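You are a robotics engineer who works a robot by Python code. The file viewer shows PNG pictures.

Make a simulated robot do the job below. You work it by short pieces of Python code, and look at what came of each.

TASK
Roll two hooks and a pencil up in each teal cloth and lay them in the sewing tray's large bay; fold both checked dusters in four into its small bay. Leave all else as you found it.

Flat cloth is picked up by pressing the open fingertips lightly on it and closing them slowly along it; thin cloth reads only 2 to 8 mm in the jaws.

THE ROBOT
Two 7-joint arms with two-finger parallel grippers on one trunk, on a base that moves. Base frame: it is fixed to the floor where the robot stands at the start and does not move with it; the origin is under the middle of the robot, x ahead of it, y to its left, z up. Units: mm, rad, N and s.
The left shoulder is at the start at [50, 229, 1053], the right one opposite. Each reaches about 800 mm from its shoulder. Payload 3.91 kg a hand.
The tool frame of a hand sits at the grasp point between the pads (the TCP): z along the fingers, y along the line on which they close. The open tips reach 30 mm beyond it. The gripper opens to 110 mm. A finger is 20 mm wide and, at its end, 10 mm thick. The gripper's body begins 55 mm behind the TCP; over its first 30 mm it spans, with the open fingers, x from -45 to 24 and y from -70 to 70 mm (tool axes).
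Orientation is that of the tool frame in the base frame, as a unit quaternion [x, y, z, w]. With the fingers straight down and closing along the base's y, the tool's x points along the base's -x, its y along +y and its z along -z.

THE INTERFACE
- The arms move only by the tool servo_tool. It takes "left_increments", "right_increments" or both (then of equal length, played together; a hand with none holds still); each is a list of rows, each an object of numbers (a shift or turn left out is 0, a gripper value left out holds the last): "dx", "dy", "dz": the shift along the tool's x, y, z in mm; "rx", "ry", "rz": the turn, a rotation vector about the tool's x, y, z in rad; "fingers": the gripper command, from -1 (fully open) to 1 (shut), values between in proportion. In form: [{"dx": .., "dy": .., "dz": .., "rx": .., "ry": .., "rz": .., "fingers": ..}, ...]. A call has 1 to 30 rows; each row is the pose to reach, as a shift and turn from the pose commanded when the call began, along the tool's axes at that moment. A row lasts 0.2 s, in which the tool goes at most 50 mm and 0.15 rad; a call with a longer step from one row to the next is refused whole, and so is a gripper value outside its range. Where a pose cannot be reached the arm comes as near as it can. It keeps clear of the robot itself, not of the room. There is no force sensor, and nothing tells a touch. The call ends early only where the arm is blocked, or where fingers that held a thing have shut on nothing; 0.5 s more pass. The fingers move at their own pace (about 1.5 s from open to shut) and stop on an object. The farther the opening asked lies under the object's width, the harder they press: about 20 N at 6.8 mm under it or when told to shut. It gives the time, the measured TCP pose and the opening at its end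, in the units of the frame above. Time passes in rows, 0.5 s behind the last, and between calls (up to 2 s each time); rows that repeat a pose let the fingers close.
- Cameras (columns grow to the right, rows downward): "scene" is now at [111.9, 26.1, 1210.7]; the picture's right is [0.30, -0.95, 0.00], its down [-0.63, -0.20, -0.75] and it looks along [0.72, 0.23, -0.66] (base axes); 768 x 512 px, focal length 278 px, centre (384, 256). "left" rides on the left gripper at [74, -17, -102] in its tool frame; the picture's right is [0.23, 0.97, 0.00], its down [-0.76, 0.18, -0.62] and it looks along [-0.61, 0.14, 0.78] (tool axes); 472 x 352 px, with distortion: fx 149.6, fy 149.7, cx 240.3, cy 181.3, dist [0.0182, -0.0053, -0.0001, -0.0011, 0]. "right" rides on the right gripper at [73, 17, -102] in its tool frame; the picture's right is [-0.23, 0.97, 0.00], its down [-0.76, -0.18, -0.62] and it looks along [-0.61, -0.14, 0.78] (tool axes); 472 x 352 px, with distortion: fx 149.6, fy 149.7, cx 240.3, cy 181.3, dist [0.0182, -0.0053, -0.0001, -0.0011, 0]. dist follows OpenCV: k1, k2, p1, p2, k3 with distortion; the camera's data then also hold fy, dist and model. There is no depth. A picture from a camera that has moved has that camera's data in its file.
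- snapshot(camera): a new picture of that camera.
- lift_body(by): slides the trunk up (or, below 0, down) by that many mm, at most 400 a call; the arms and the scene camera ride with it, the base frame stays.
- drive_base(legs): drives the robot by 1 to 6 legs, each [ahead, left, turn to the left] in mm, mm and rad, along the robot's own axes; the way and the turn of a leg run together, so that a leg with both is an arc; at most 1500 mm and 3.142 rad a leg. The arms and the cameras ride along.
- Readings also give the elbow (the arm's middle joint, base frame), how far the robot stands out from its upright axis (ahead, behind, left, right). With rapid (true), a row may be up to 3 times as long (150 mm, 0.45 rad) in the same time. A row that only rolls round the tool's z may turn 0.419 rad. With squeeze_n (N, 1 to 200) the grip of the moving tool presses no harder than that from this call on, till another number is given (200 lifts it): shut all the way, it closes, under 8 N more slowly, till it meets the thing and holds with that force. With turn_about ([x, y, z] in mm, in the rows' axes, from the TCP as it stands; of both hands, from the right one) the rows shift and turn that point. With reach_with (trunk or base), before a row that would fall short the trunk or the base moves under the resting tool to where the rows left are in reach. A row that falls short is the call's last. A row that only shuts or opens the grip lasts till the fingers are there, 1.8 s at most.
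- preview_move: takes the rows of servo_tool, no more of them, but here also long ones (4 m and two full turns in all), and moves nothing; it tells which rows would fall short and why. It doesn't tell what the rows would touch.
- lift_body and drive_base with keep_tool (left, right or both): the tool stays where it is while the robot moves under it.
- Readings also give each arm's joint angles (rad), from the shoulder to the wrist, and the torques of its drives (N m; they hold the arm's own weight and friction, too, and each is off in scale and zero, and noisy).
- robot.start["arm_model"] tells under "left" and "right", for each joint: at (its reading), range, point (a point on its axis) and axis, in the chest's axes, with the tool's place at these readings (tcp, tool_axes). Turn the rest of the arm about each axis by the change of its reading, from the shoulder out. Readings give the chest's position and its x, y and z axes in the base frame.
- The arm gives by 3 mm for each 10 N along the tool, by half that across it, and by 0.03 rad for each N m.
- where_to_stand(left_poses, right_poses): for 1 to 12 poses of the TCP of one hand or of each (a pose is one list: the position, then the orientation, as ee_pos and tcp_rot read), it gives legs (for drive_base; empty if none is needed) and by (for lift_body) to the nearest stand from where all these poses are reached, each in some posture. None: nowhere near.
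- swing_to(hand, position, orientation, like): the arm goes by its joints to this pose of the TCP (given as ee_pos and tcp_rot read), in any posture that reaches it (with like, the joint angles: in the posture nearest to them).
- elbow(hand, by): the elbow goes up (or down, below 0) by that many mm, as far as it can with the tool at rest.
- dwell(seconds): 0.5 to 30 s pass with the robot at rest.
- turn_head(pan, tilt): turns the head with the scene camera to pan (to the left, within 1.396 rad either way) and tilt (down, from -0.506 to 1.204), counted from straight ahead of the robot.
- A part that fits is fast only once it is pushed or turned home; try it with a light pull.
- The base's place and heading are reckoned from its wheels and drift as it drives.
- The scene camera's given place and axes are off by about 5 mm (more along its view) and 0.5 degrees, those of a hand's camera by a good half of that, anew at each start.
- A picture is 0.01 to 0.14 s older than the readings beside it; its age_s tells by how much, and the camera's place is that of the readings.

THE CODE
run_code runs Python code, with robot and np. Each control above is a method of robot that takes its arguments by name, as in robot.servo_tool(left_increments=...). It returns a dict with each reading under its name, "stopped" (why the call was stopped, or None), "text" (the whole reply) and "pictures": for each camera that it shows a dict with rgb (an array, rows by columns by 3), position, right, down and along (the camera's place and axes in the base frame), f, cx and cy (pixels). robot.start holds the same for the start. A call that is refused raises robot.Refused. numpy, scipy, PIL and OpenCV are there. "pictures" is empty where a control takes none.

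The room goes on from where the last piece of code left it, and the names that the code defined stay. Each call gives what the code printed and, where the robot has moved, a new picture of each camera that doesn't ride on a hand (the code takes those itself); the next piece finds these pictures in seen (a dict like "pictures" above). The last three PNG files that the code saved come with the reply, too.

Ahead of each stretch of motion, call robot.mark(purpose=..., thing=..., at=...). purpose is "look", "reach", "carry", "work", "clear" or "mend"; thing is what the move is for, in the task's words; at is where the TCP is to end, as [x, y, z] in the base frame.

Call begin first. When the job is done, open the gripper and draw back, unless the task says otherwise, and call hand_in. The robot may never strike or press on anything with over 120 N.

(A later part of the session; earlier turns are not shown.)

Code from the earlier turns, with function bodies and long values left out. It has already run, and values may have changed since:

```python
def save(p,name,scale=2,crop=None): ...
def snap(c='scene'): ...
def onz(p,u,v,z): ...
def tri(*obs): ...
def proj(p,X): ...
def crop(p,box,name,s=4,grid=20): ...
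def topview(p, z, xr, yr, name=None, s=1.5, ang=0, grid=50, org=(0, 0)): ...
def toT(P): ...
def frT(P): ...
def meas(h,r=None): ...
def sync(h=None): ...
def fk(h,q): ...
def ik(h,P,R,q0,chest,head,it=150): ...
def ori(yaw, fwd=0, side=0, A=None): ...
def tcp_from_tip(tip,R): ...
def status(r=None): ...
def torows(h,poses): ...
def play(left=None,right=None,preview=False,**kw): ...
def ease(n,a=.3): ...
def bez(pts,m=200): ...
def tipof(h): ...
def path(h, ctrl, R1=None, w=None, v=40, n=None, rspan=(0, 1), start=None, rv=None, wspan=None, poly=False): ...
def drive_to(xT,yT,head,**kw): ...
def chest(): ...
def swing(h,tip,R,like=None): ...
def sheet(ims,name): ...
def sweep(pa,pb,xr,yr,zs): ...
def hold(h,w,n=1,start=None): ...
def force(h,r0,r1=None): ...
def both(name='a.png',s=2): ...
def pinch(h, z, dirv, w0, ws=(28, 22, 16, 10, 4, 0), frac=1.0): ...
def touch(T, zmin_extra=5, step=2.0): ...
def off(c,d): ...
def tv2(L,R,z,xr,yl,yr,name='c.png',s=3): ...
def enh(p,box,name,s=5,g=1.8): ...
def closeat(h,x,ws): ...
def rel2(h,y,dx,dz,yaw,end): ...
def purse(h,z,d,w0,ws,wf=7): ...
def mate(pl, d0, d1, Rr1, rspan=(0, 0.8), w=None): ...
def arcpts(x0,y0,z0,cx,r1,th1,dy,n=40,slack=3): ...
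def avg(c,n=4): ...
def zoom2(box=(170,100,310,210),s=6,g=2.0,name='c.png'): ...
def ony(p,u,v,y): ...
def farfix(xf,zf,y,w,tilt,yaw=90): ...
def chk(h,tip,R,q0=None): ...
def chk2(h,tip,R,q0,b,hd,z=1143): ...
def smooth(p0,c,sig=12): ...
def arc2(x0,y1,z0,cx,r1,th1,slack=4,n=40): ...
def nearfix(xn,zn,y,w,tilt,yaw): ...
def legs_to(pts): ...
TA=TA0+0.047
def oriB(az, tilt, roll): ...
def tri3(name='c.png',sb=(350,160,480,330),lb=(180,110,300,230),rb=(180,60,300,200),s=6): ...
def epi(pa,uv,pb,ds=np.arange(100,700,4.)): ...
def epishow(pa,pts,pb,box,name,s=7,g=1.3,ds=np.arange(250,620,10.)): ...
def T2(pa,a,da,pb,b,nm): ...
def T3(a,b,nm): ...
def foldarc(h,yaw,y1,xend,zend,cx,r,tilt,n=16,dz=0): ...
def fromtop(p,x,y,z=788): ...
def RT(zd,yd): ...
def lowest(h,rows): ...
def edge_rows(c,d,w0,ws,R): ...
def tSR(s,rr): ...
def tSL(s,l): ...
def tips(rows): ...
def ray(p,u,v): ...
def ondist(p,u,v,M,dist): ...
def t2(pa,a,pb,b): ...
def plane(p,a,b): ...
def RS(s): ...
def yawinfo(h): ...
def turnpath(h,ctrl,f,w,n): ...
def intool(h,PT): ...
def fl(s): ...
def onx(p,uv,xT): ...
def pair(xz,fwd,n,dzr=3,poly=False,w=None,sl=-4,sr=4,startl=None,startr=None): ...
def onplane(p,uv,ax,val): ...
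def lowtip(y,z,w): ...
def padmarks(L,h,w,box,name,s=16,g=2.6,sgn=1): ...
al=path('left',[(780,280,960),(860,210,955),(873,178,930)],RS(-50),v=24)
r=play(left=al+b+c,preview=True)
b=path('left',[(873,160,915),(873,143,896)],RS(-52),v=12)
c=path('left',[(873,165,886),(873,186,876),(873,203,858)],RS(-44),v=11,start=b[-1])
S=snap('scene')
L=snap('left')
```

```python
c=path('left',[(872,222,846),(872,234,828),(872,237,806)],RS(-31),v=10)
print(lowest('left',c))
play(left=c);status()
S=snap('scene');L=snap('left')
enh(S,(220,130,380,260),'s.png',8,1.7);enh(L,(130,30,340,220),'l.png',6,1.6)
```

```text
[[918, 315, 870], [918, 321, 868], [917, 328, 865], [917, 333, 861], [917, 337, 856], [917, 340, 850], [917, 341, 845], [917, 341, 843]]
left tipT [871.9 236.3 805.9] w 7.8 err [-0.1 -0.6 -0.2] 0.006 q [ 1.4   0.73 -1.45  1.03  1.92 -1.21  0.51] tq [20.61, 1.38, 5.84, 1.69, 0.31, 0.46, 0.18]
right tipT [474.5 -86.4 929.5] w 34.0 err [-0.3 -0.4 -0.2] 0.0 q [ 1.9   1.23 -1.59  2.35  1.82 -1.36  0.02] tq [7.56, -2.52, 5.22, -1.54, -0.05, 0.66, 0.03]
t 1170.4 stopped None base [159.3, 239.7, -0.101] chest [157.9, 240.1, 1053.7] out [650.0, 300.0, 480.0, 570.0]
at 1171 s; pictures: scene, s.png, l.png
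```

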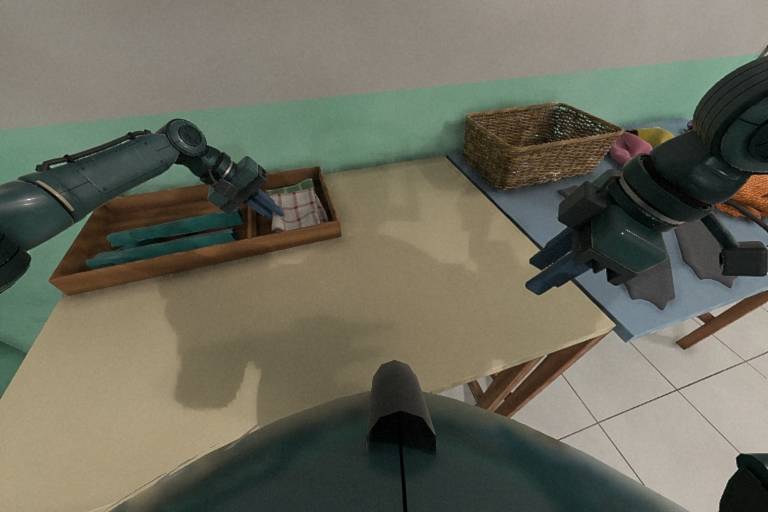

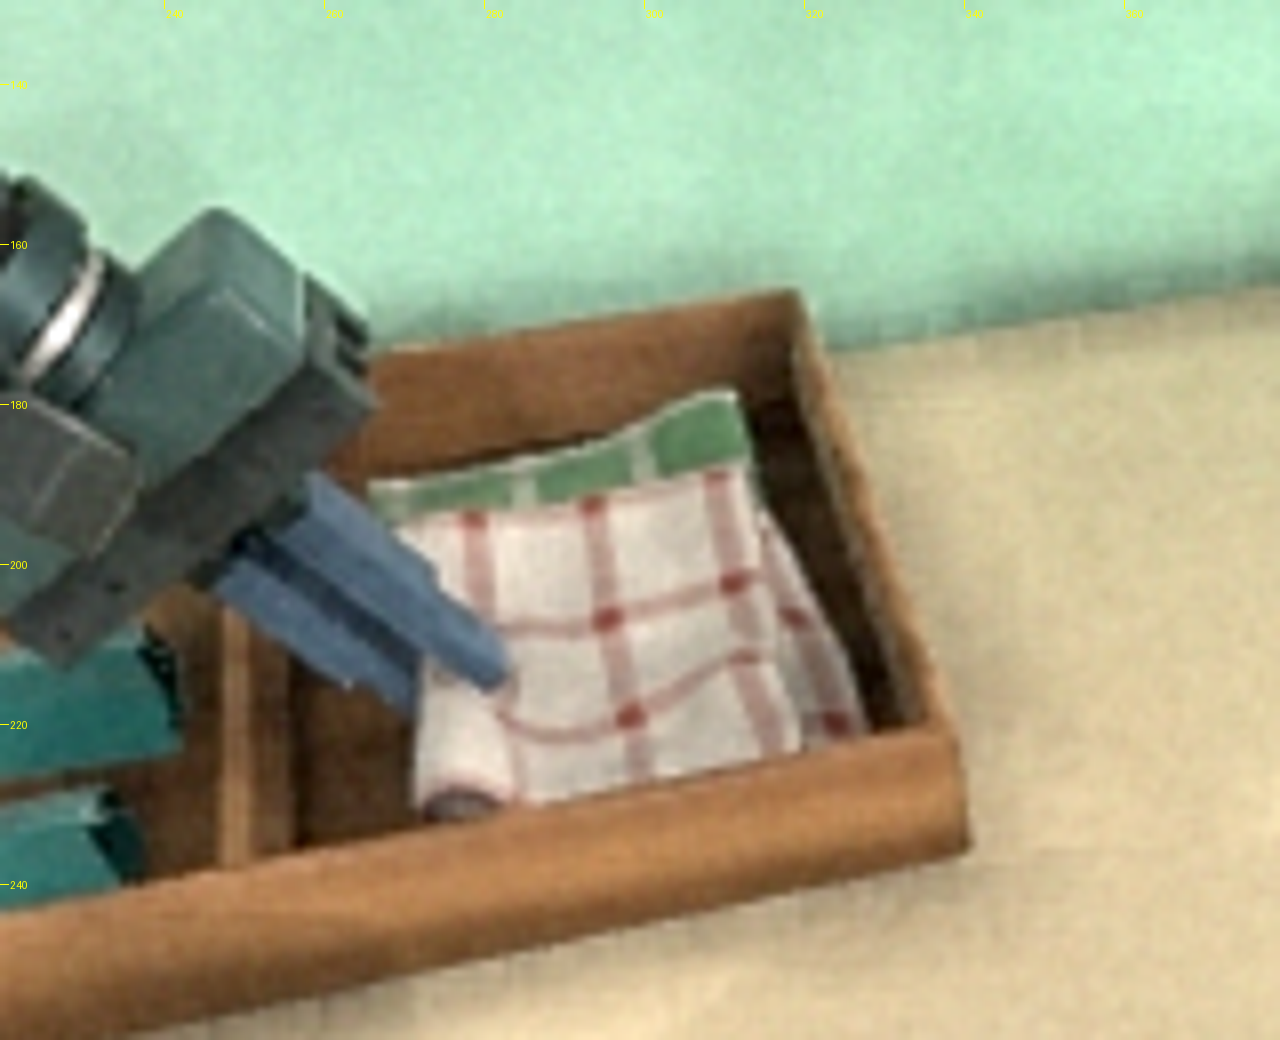

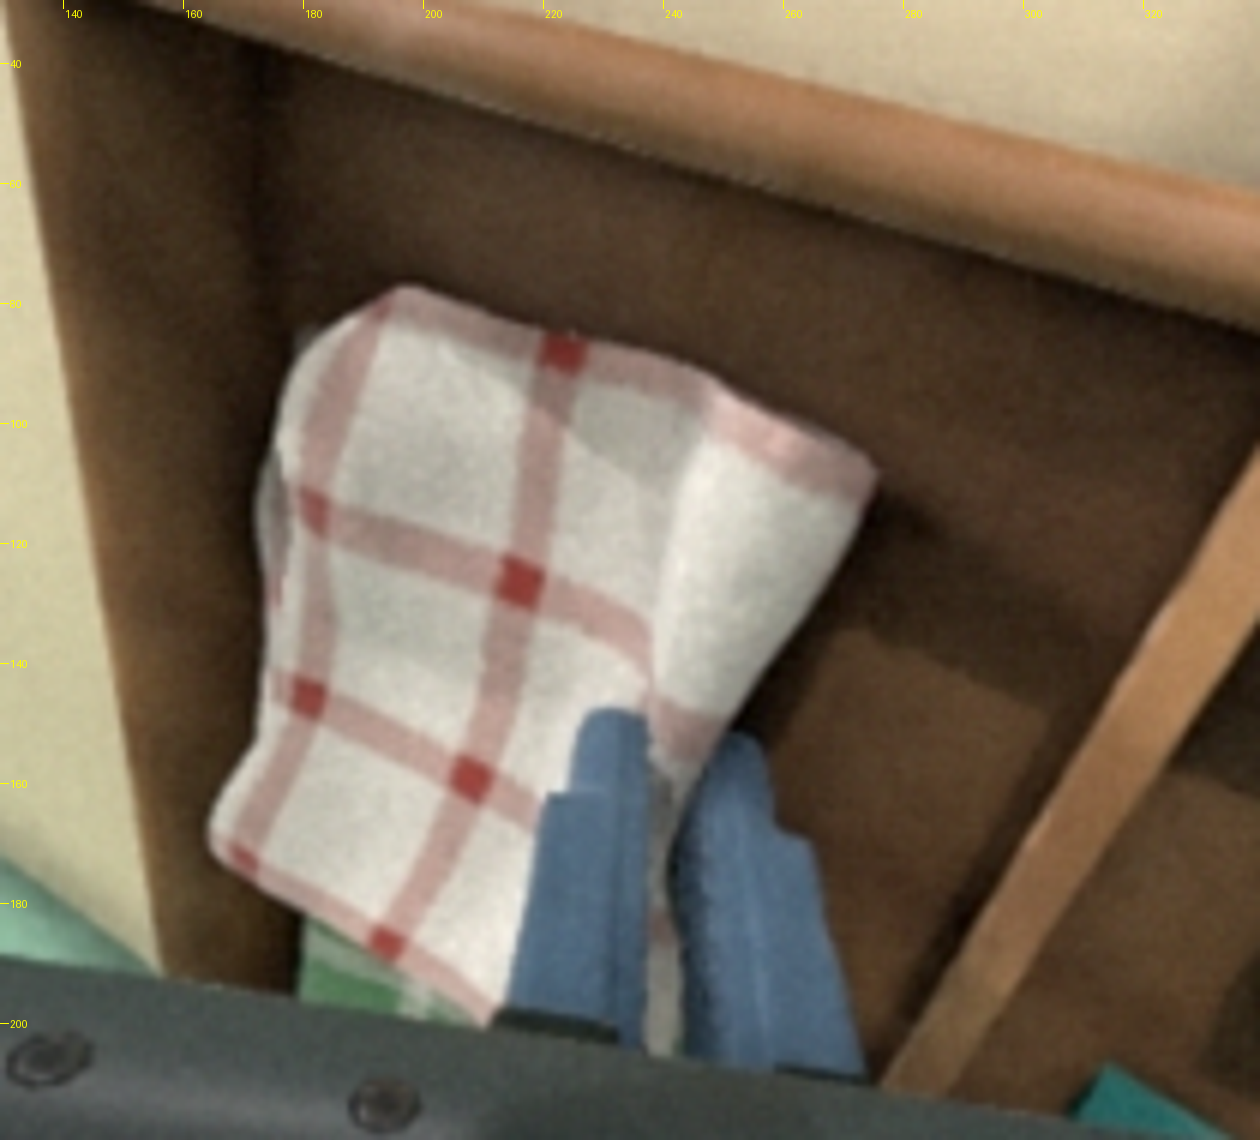

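```python
a=path('left',[(872,237,803)],None,w=21,n=2)
a+=hold('left',21,1,start=a[-1])
b=path('left',[(872,250,820),(872,262,845),(866,245,885)],RS(-15),v=14,start=a[-1],rspan=(0.3,1))
print(np.c_[tips(b).round(),lowest('left',b)])
robot.mark(purpose='clear',thing='red checked duster',at=frT([866,253,914]).round().tolist())
play(left=a+b);status()
S=avg('scene',4);L=avg('left',4)
enh(S,(220,130,380,260),'s.png',8,1.7);enh(L,(130,30,340,220),'l.png',6,1.6)
```

```text
[[872. 239. 806. 917. 343. 843.]
 [872. 244. 814. 917. 348. 851.]
 [872. 249. 825. 917. 353. 862.]
 [871. 252. 837. 916. 354. 879.]
 [870. 253. 849. 915. 353. 897.]
 [869. 252. 861. 914. 349. 915.]
 [868. 249. 873. 913. 343. 932.]
 [867. 247. 881. 912. 337. 944.]
 [866. 245. 885. 911. 335. 949.]]
left tipT [866.2 244.1 885.3] w 20.8 err [ 0.2 -0.8  0.3] 0.003 q [ 1.65  0.64 -1.56  1.03  1.79 -1.48  0.71] tq [21.94, -0.57, 5.72, 0.1, 0.1, 0.23, 0.14]
right tipT [474.6 -86.5 929.5] w 34.0 err [-0.2 -0.5 -0.2] 0.0 q [ 1.9   1.23 -1.59  2.35  1.82 -1.36  0.02] tq [7.79, -3.19, 5.05, -2.04, -0.12, 0.64, 0.08]
t 1173.4 stopped None base [159.3, 239.7, -0.101] chest [157.9, 240.1, 1053.4] out [650.0, 300.0, 460.0, 570.0]
at 1173 s; pictures: scene, s.png, l.png
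```

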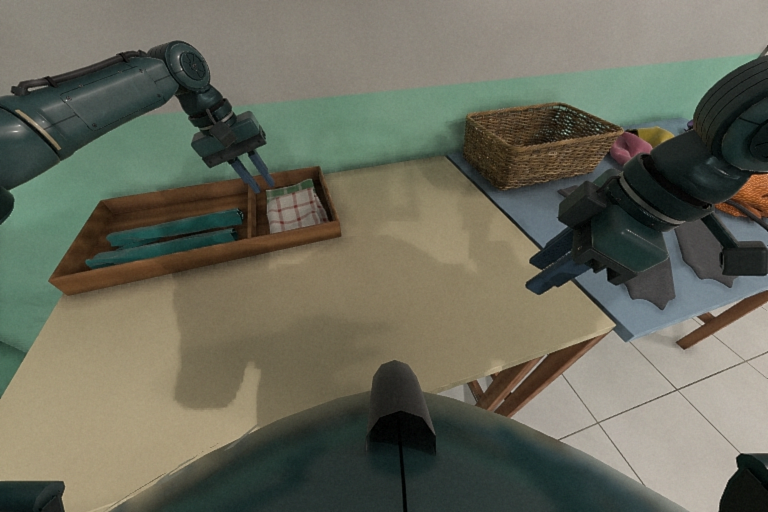

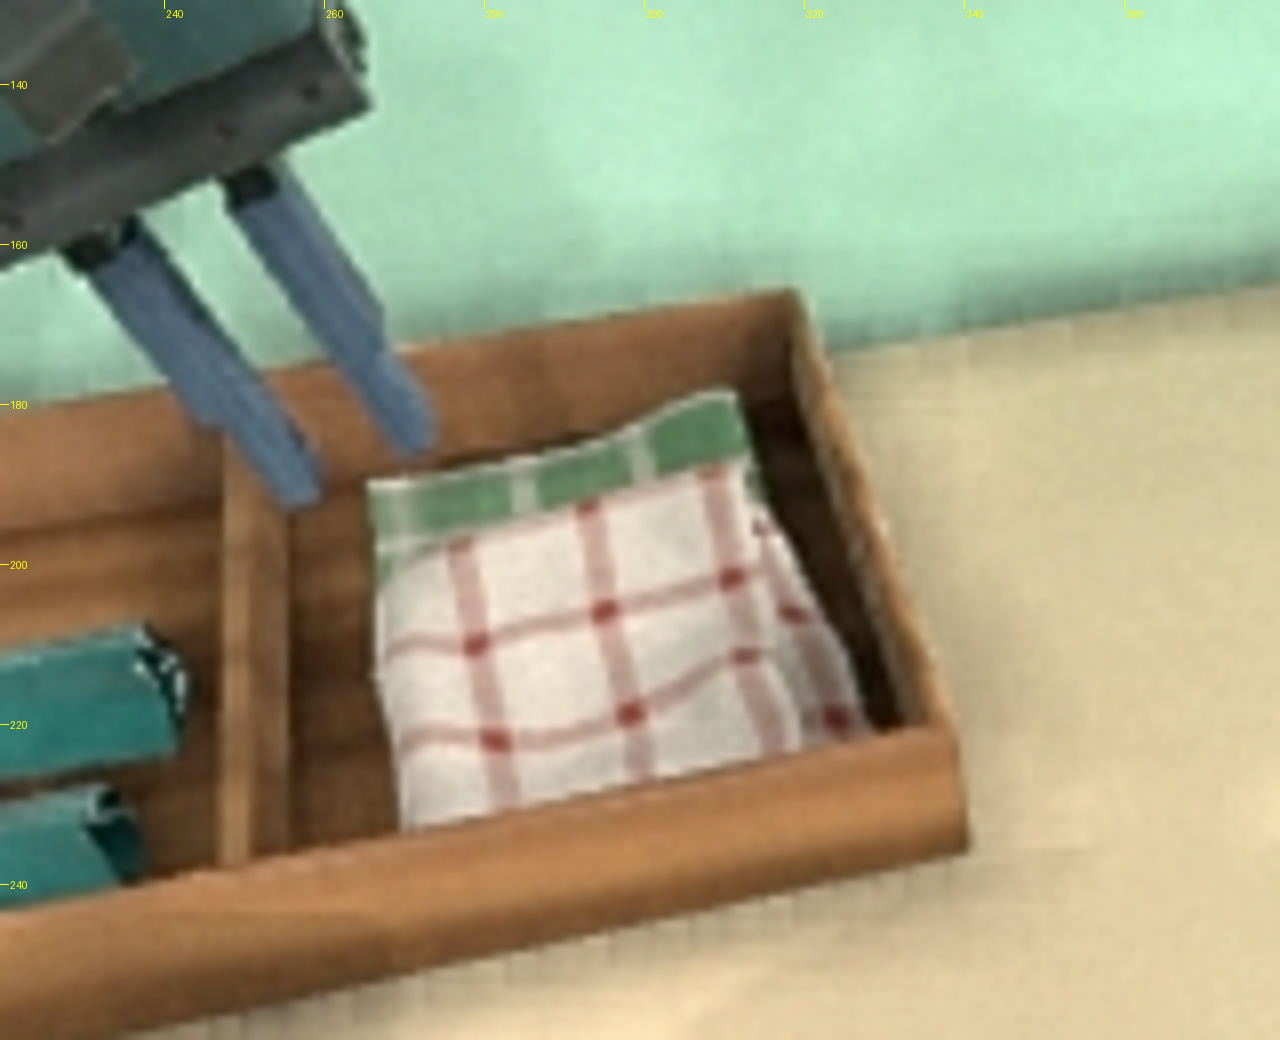

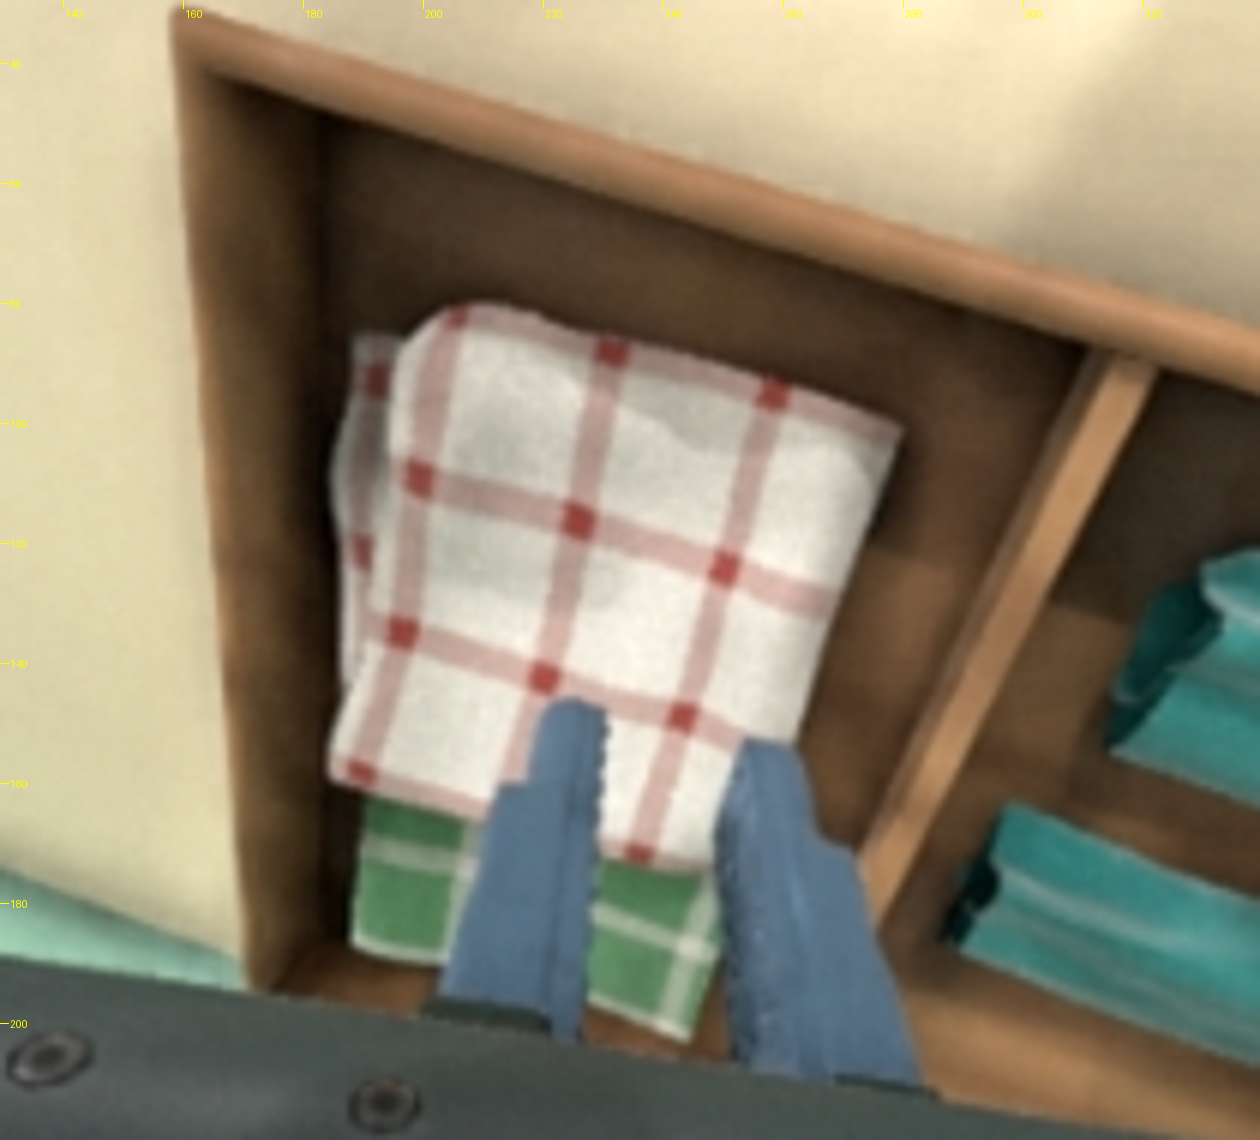

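```python
for n,a,b in (('far-right',(308.5,188.5),(189.5,158)),('far-left',(277,197.5),(235.7,171.7)),('r2',(311,201.5),(196.5,135)),('m2',(295,205.7),(220,142.7)),('l2',(279,210),(243.3,149)),('r1',(312.5,211.3),(199.3,109.3)),('m1',(298.2,218.5),(225.7,116.3)),('l1',(281.5,222),(250.3,124)),('inner2',(318.7,206),(189.5,121.5)),('inner1',(323.7,219.3),(192.3,93)),('rim',(336.5,220.3),(162.5,41)),('greenFR',(311,178.5),(188,187))):
    print(n,tSL(a,b))
```

```text
far-right ([925.0, 160.0, 830.0], 1.7)
far-left ([929.0, 235.0, 818.0], 2.5)
r2 ([892.0, 161.0, 814.0], 1.3)
m2 ([893.0, 199.0, 810.0], 1.9)
l2 ([892.0, 236.0, 807.0], 2.1)
r1 ([855.0, 163.0, 813.0], 1.5)
m1 ([857.0, 198.0, 799.0], 1.8)
l1 ([857.0, 235.0, 798.0], 1.8)
inner2 ([878.0, 146.0, 808.0], 1.6)
inner1 ([842.0, 142.0, 794.0], 1.7)
rim ([795.0, 118.0, 820.0], 0.8)
greenFR ([1009.0, 147.0, 808.0], 2.6)
at 1173 s; pictures: none, as the robot has not moved
```

```python
a=path('left',[(915,190,875),(929,174,865),(929,174,806)],RS(-3),w=20,v=20,rspan=(0,.7))
a+=path('left',[(929,174,793)],n=3,start=a[-1])
r=play(left=a,preview=True)
if 'every row' in r['text']:
    robot.mark(purpose='work',thing='red checked duster',at=frT([929,175,823]).round().tolist())
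    play(left=a);status()
    L=avg('left',2);enh(L,(160,60,340,220),'l.png',6,1.6)
```

```text
left hand would fall short: row 5, 6, 7, 8, 9, 10, 11, 12, 13 (row 5: the arm is stretched; short by 4.0 mm and 0.0 rad; no clear posture reaches the last pose from here; it does with the base 100.0 mm ahead and 0.0 to the left; it does with the tool turned by [0.122, -0.506, 0.035] rad about the base axes; with reach_with the robot looks for a place from which the rows are in reach)
at 1173 s; pictures: scene
```

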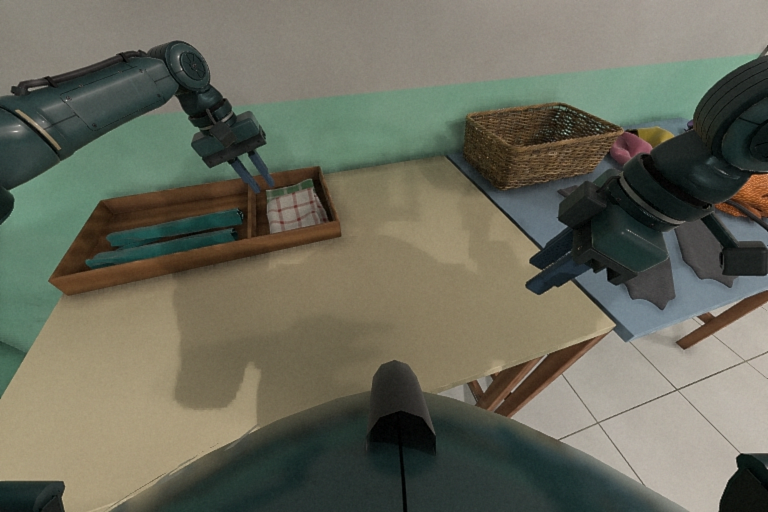

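```python
Rp=ori(180,19,-1)
a=path('left',[(915,190,878),(937,175,868),(937,175,809)],Rp,w=20,v=20,rspan=(0,.6))
a+=path('left',[(937,175,796)],n=3,start=a[-1])
r=play(left=a,preview=True);print(lowest('left',a)[-1])
if 'every row' in r['text']:
    robot.mark(purpose='work',thing='red checked duster',at=frT([927,175,824]).round().tolist())
    play(left=a);status()
    L=avg('left',2);enh(L,(160,60,340,220),'l.png',6,1.6)
```

```text
every row is in reach
[887, 246, 867]
left tipT [937.3 173.9 798. ] w 19.8 err [ 0.2 -1.1  1.9] 0.002 q [ 1.54  0.27 -1.73  0.71  1.45 -1.19  0.81] tq [21.76, -0.32, 4.04, -0.91, -0.15, 0.27, 0.06]
right tipT [474.4 -86.5 929.4] w 34.0 err [-0.4 -0.5 -0.3] 0.0 q [ 1.9   1.23 -1.59  2.36  1.82 -1.36  0.02] tq [7.44, -2.14, 5.24, -1.84, -0.01, 0.6, 0.03]
t 1176.3 stopped None base [159.3, 239.7, -0.101] chest [157.5, 240.1, 1054.6] out [720.0, 300.0, 360.0, 570.0]
at 1176 s; pictures: scene, l.png
```

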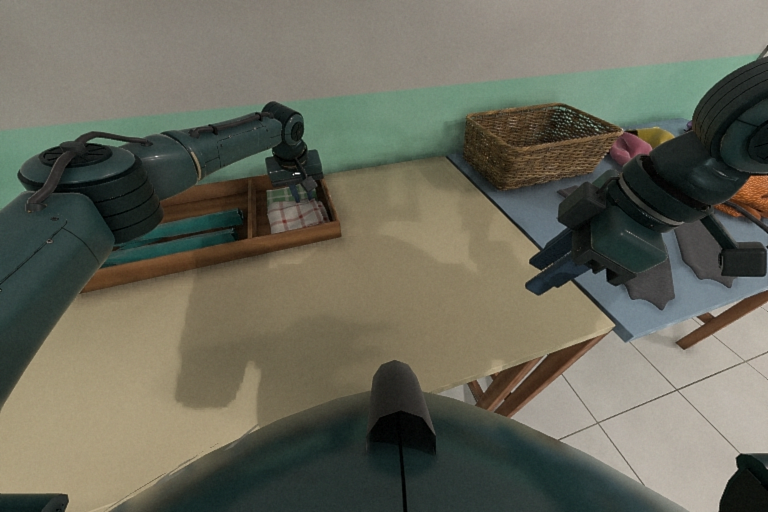

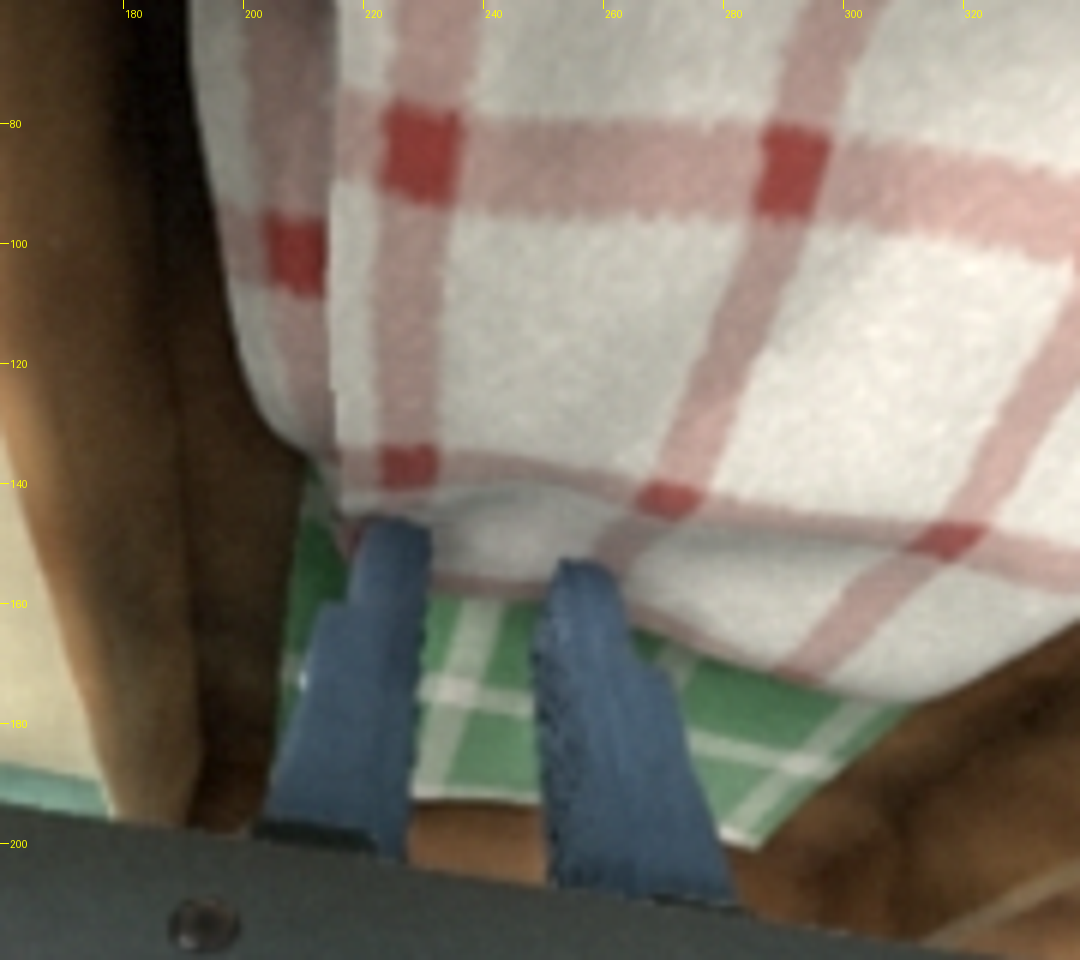

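```python
a=path('left',[(937,175,820),(925,180,868)],n=6)
robot.mark(purpose='clear',thing='red checked duster',at=frT([915,180,896]).round().tolist())
play(left=a);status()
S=avg('scene',4);L=avg('left',4)
enh(S,(240,150,360,250),'s.png',10,1.7);enh(L,(170,30,350,210),'l.png',6,1.6)
```

```text
left tipT [924.8 179.5 868.2] w 19.8 err [-0.2 -0.6  0.2] 0.003 q [ 1.66  0.35 -1.68  0.86  1.44 -1.33  0.86] tq [23.68, -0.74, 4.77, -0.99, -0.14, 0.23, 0.05]
right tipT [474.5 -86.4 929.6] w 34.0 err [-0.3 -0.4 -0.1] 0.0 q [ 1.9   1.23 -1.59  2.36  1.82 -1.36  0.02] tq [7.76, -3.0, 5.17, -1.85, -0.13, 0.58, 0.06]
t 1178.0 stopped None base [159.3, 239.7, -0.101] chest [157.6, 240.2, 1054.5] out [710.0, 300.0, 380.0, 570.0]
at 1178 s; pictures: scene, s.png, l.png
```

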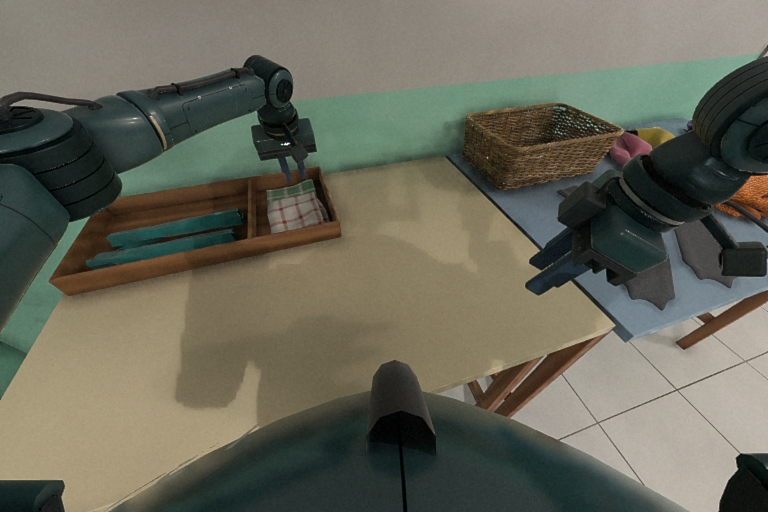

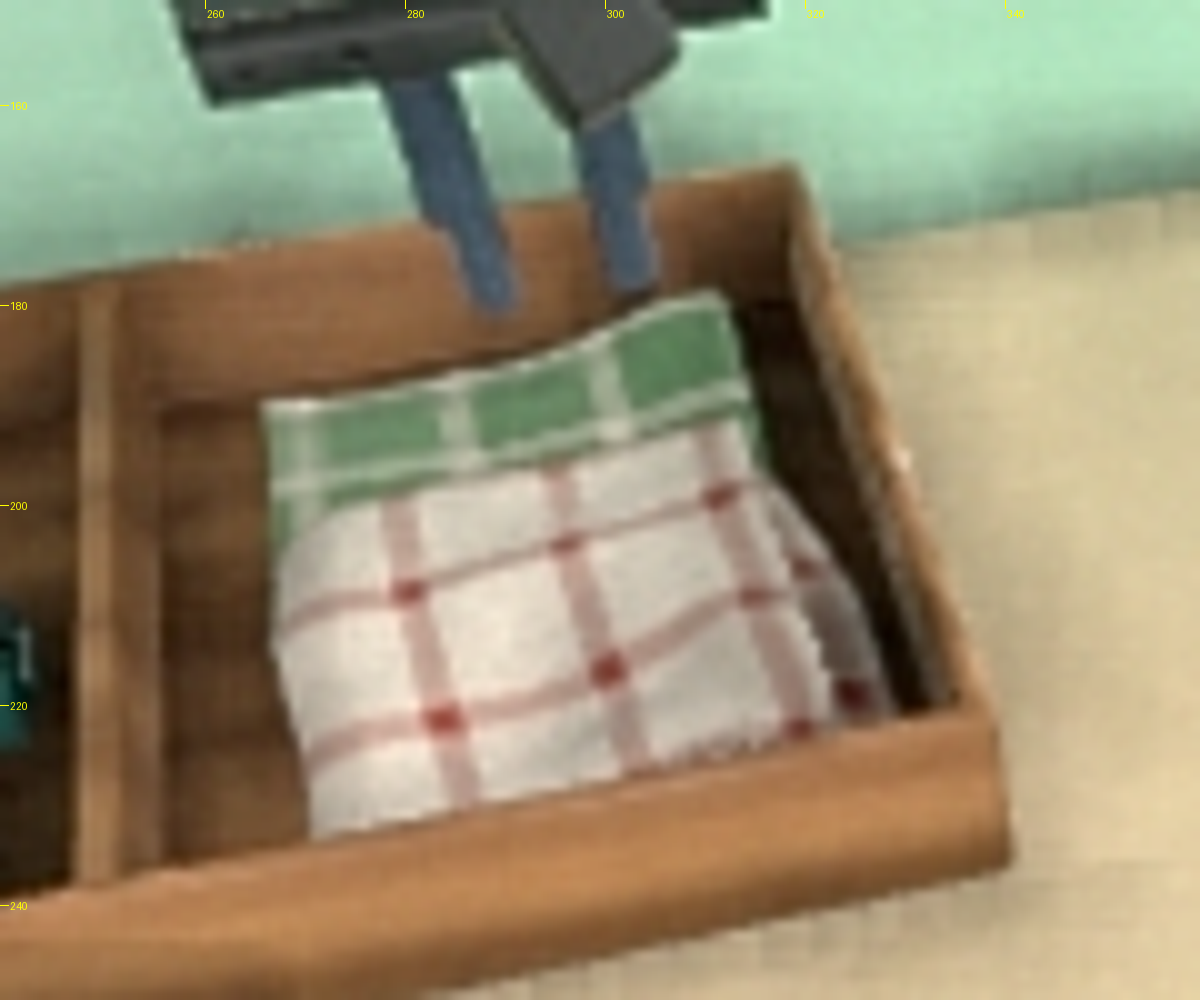

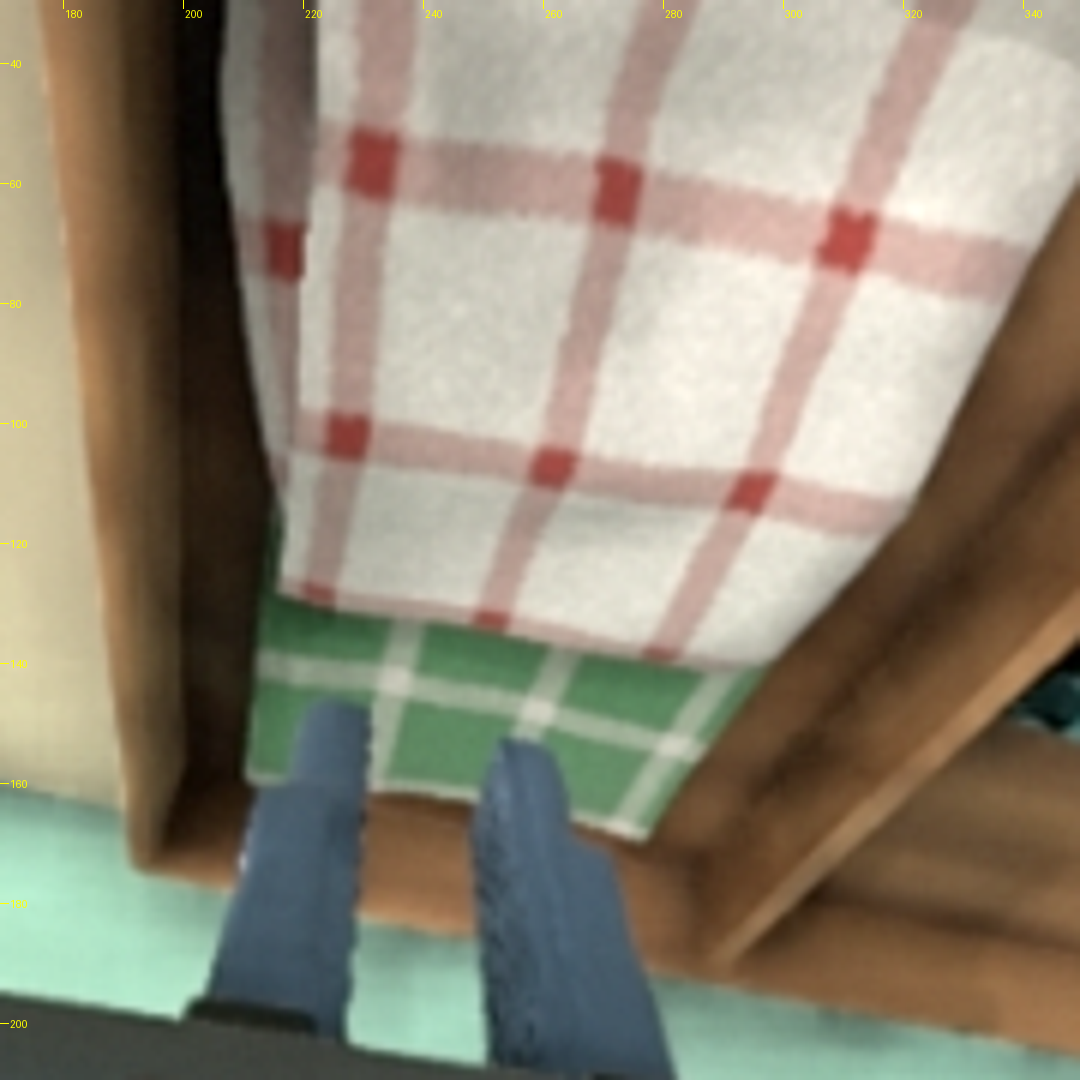

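```python
for n,a,b in (('far-right',(310,192.3),(222.5,128.7)),('far-mid',(295,196.3),(251.3,132.7)),('r2',(311.3,199),(227.5,102.3)),('m2',(296,203.7),(261.7,107.3)),('l2',(280.3,208.5),(294.7,111.5)),('r1',(315,209),(231.5,56.5)),('m1',(300.2,216.3),(272.5,61.3)),('l1',(283.7,221.3),(311,69.5)),('inner2',(319.7,206.3),(216.7,71)),('greenFR',(311,178.7),(210.7,159.5))):
    print(n,tSL(a,b))
enh(L,(130,0,472,220),'l.png',4,1.6)
L2=dict(L);L2['rgb']=np.clip(L['rgb']*1.6,0,255).astype(np.uint8)
topview(L2,803,(780,1060),(100,310),'tl.png',s=4,ang=TA,grid=20);
```

```text
far-right ([944.0, 157.0, 807.0], 2.5)
far-mid ([945.0, 195.0, 802.0], 2.2)
r2 ([904.0, 158.0, 813.0], 2.0)
m2 ([904.0, 196.0, 807.0], 1.8)
l2 ([901.0, 234.0, 804.0], 1.4)
r1 ([865.0, 156.0, 810.0], 1.7)
m1 ([864.0, 193.0, 798.0], 1.5)
l1 ([863.0, 231.0, 793.0], 1.3)
inner2 ([882.0, 143.0, 804.0], 1.9)
greenFR ([1008.0, 145.0, 808.0], 3.3)
at 1178 s; pictures: l.png, tl.png
```

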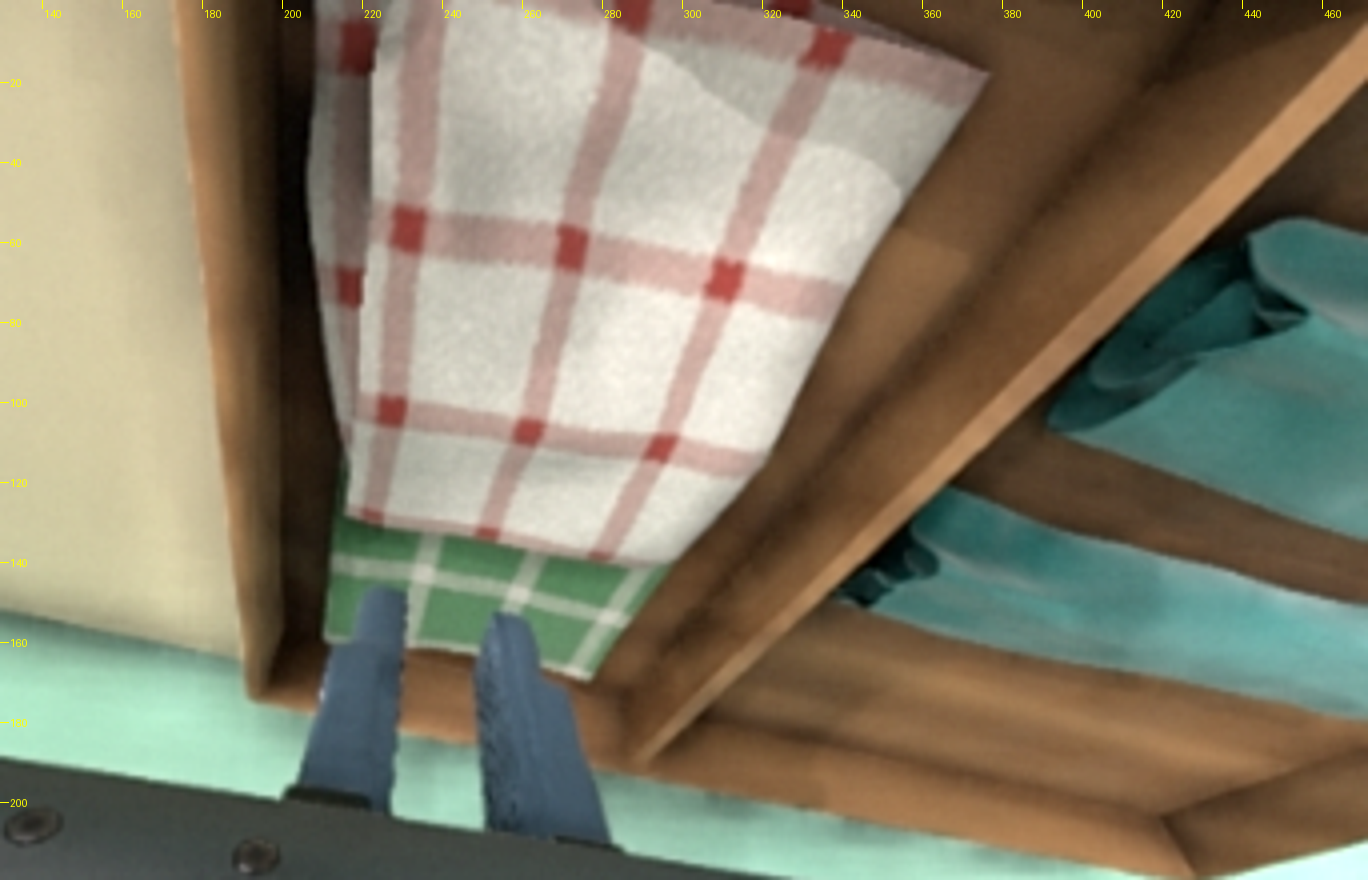

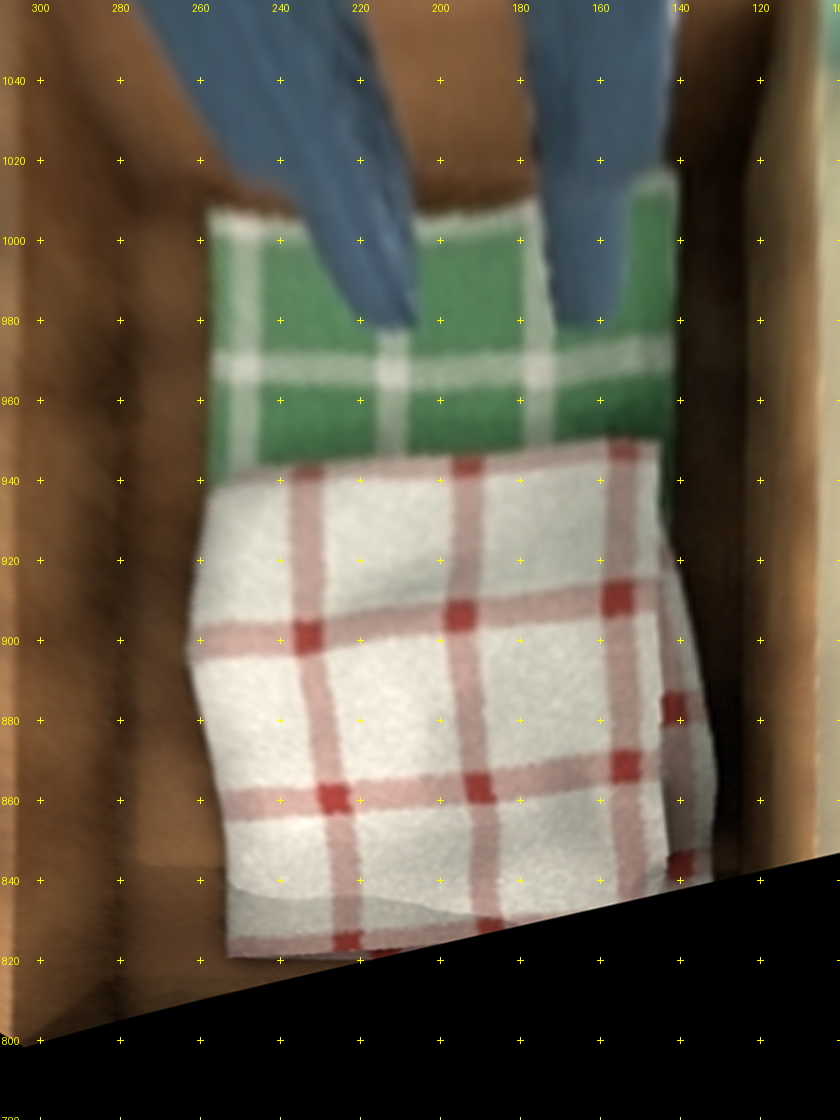

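```python
a=path('left',[(900,220,940),(780,380,1000),(660,440,1000)],ori(180,22,-8),w=80,v=36)
b=hold('right',80,len(a))
r=play(left=a,right=b,preview=True)
if 'every row' in r['text']:
    robot.mark(purpose='clear',thing='red checked duster',at=frT([650,444,1028]).round().tolist())
    play(left=a,right=b);status()
    S=avg('scene',6);L=avg('left',6);Rr=avg('right',3)
    enh(S,(30,140,370,310),'s.png',4,1.7);enh(L,(60,60,420,260),'l.png',4,1.6);enh(S,(0,0,768,512),'f.png',2,1.3)
```

```text
every row is in reach
left tipT [659.1 439.2 999.9] w 80.0 err [-0.9 -0.8 -0.1] 0.002 q [ 2.06  1.59 -1.46  2.25  1.7  -1.71  0.96] tq [6.23, -5.72, 4.76, -2.54, -0.11, 0.38, 0.14]
right tipT [474.4 -86.5 929.5] w 80.0 err [-0.3 -0.5 -0.2] 0.002 q [ 1.9   1.23 -1.59  2.35  1.82 -1.36  0.02] tq [7.86, -2.99, 5.33, -1.51, -0.08, 0.65, 0.08]
t 1181.4 stopped None base [159.3, 239.7, -0.101] chest [157.7, 240.2, 1053.3] out [390.0, 300.0, 600.0, 570.0]
at 1181 s; pictures: scene, s.png, l.png, f.png
```

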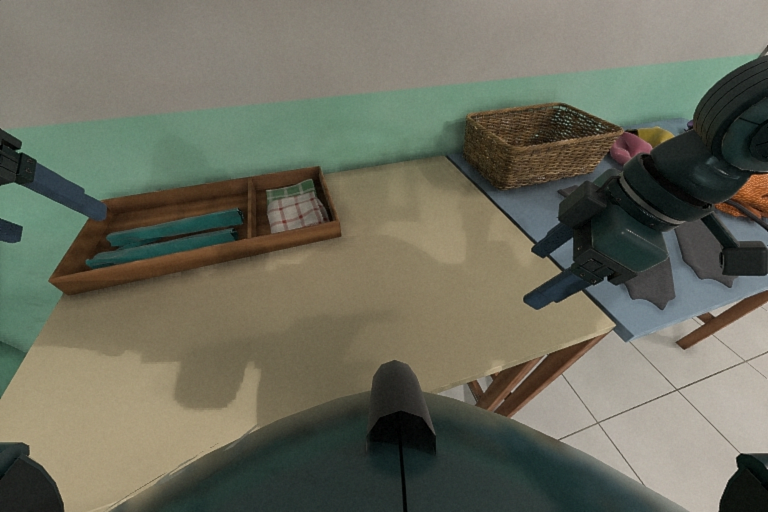

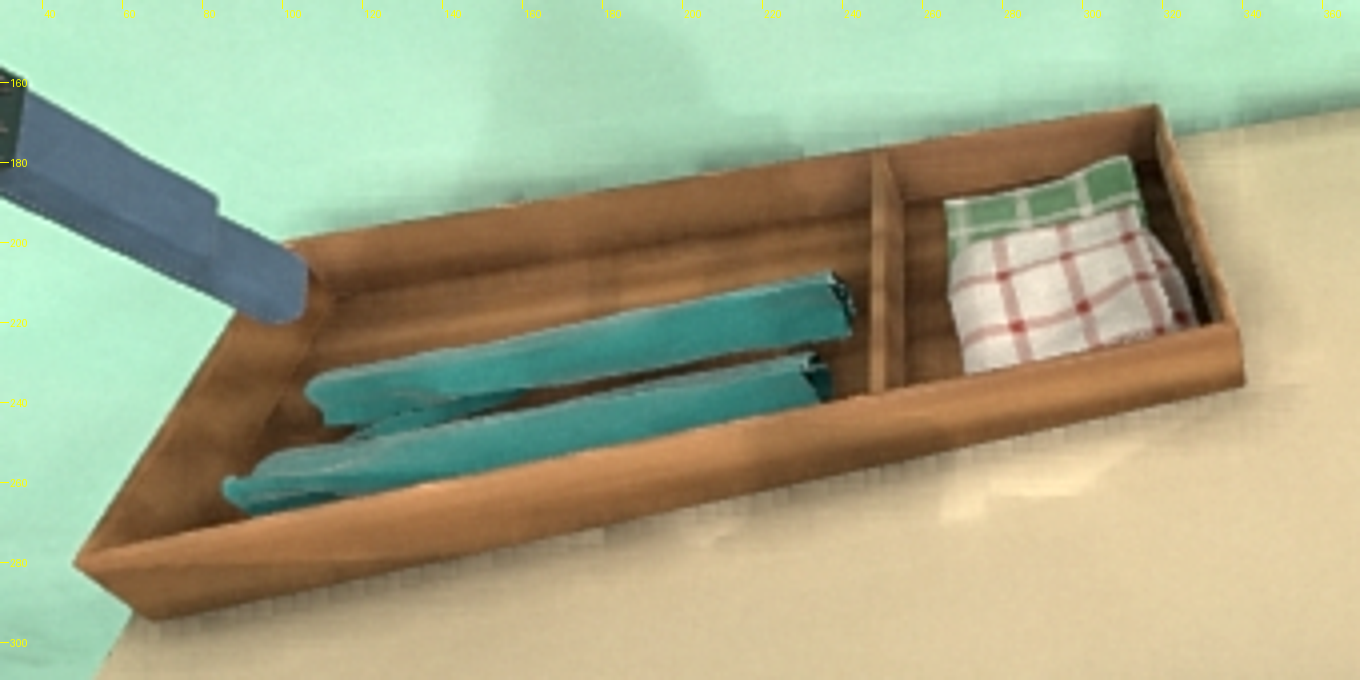

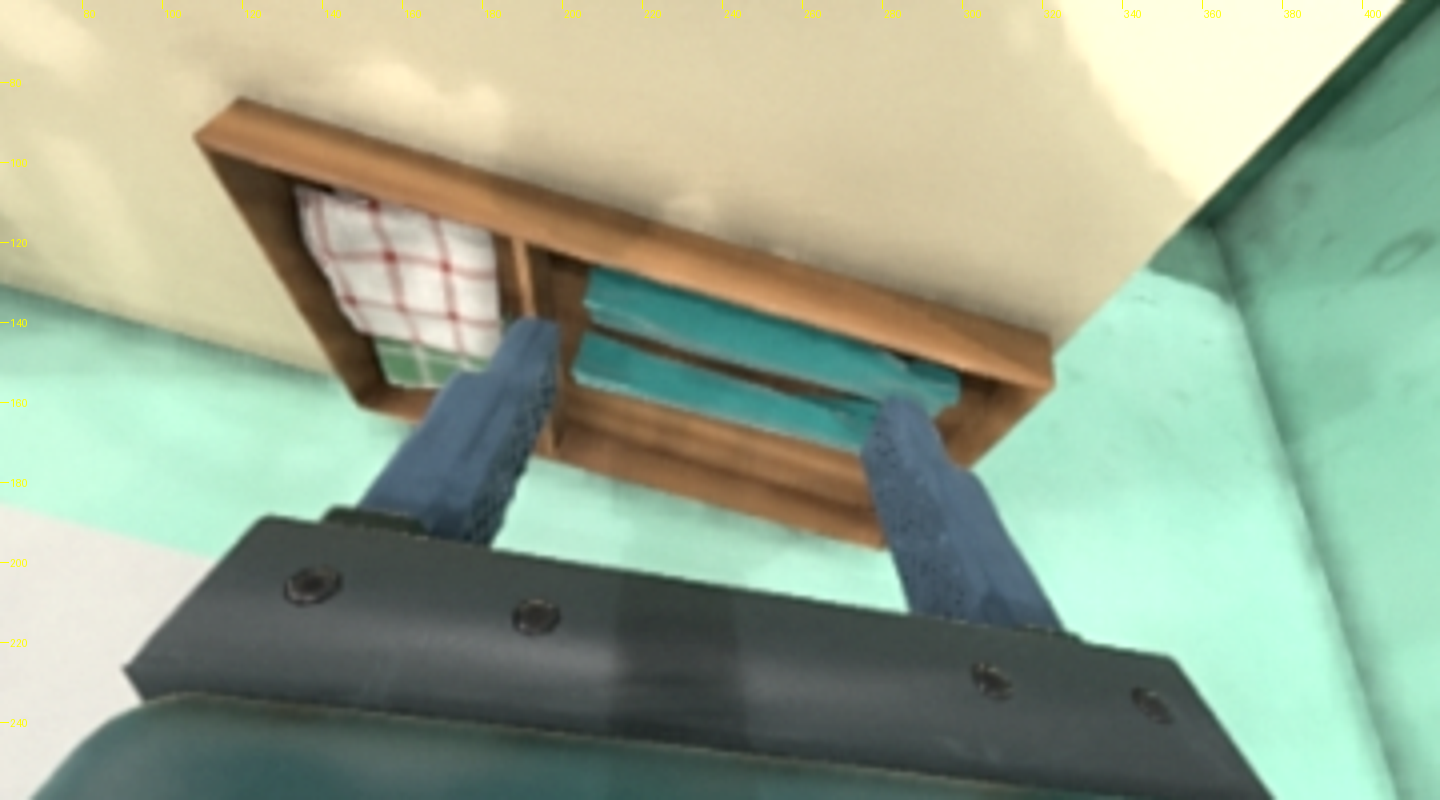

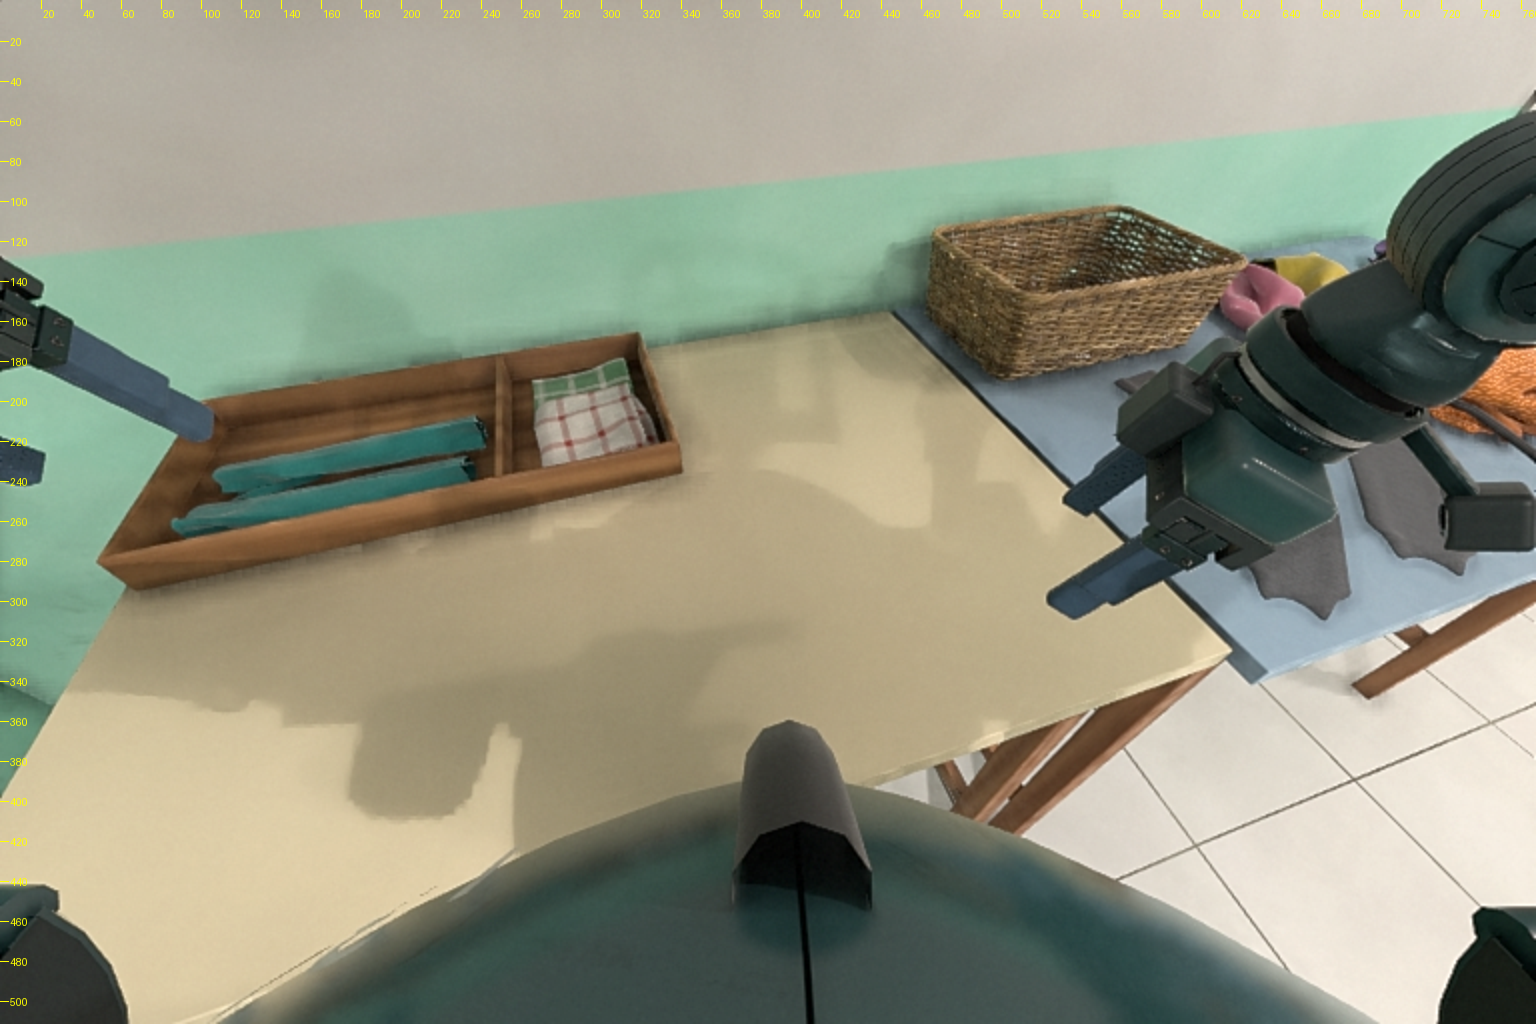

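Request:
hand_in()

```text
Handed in.
```

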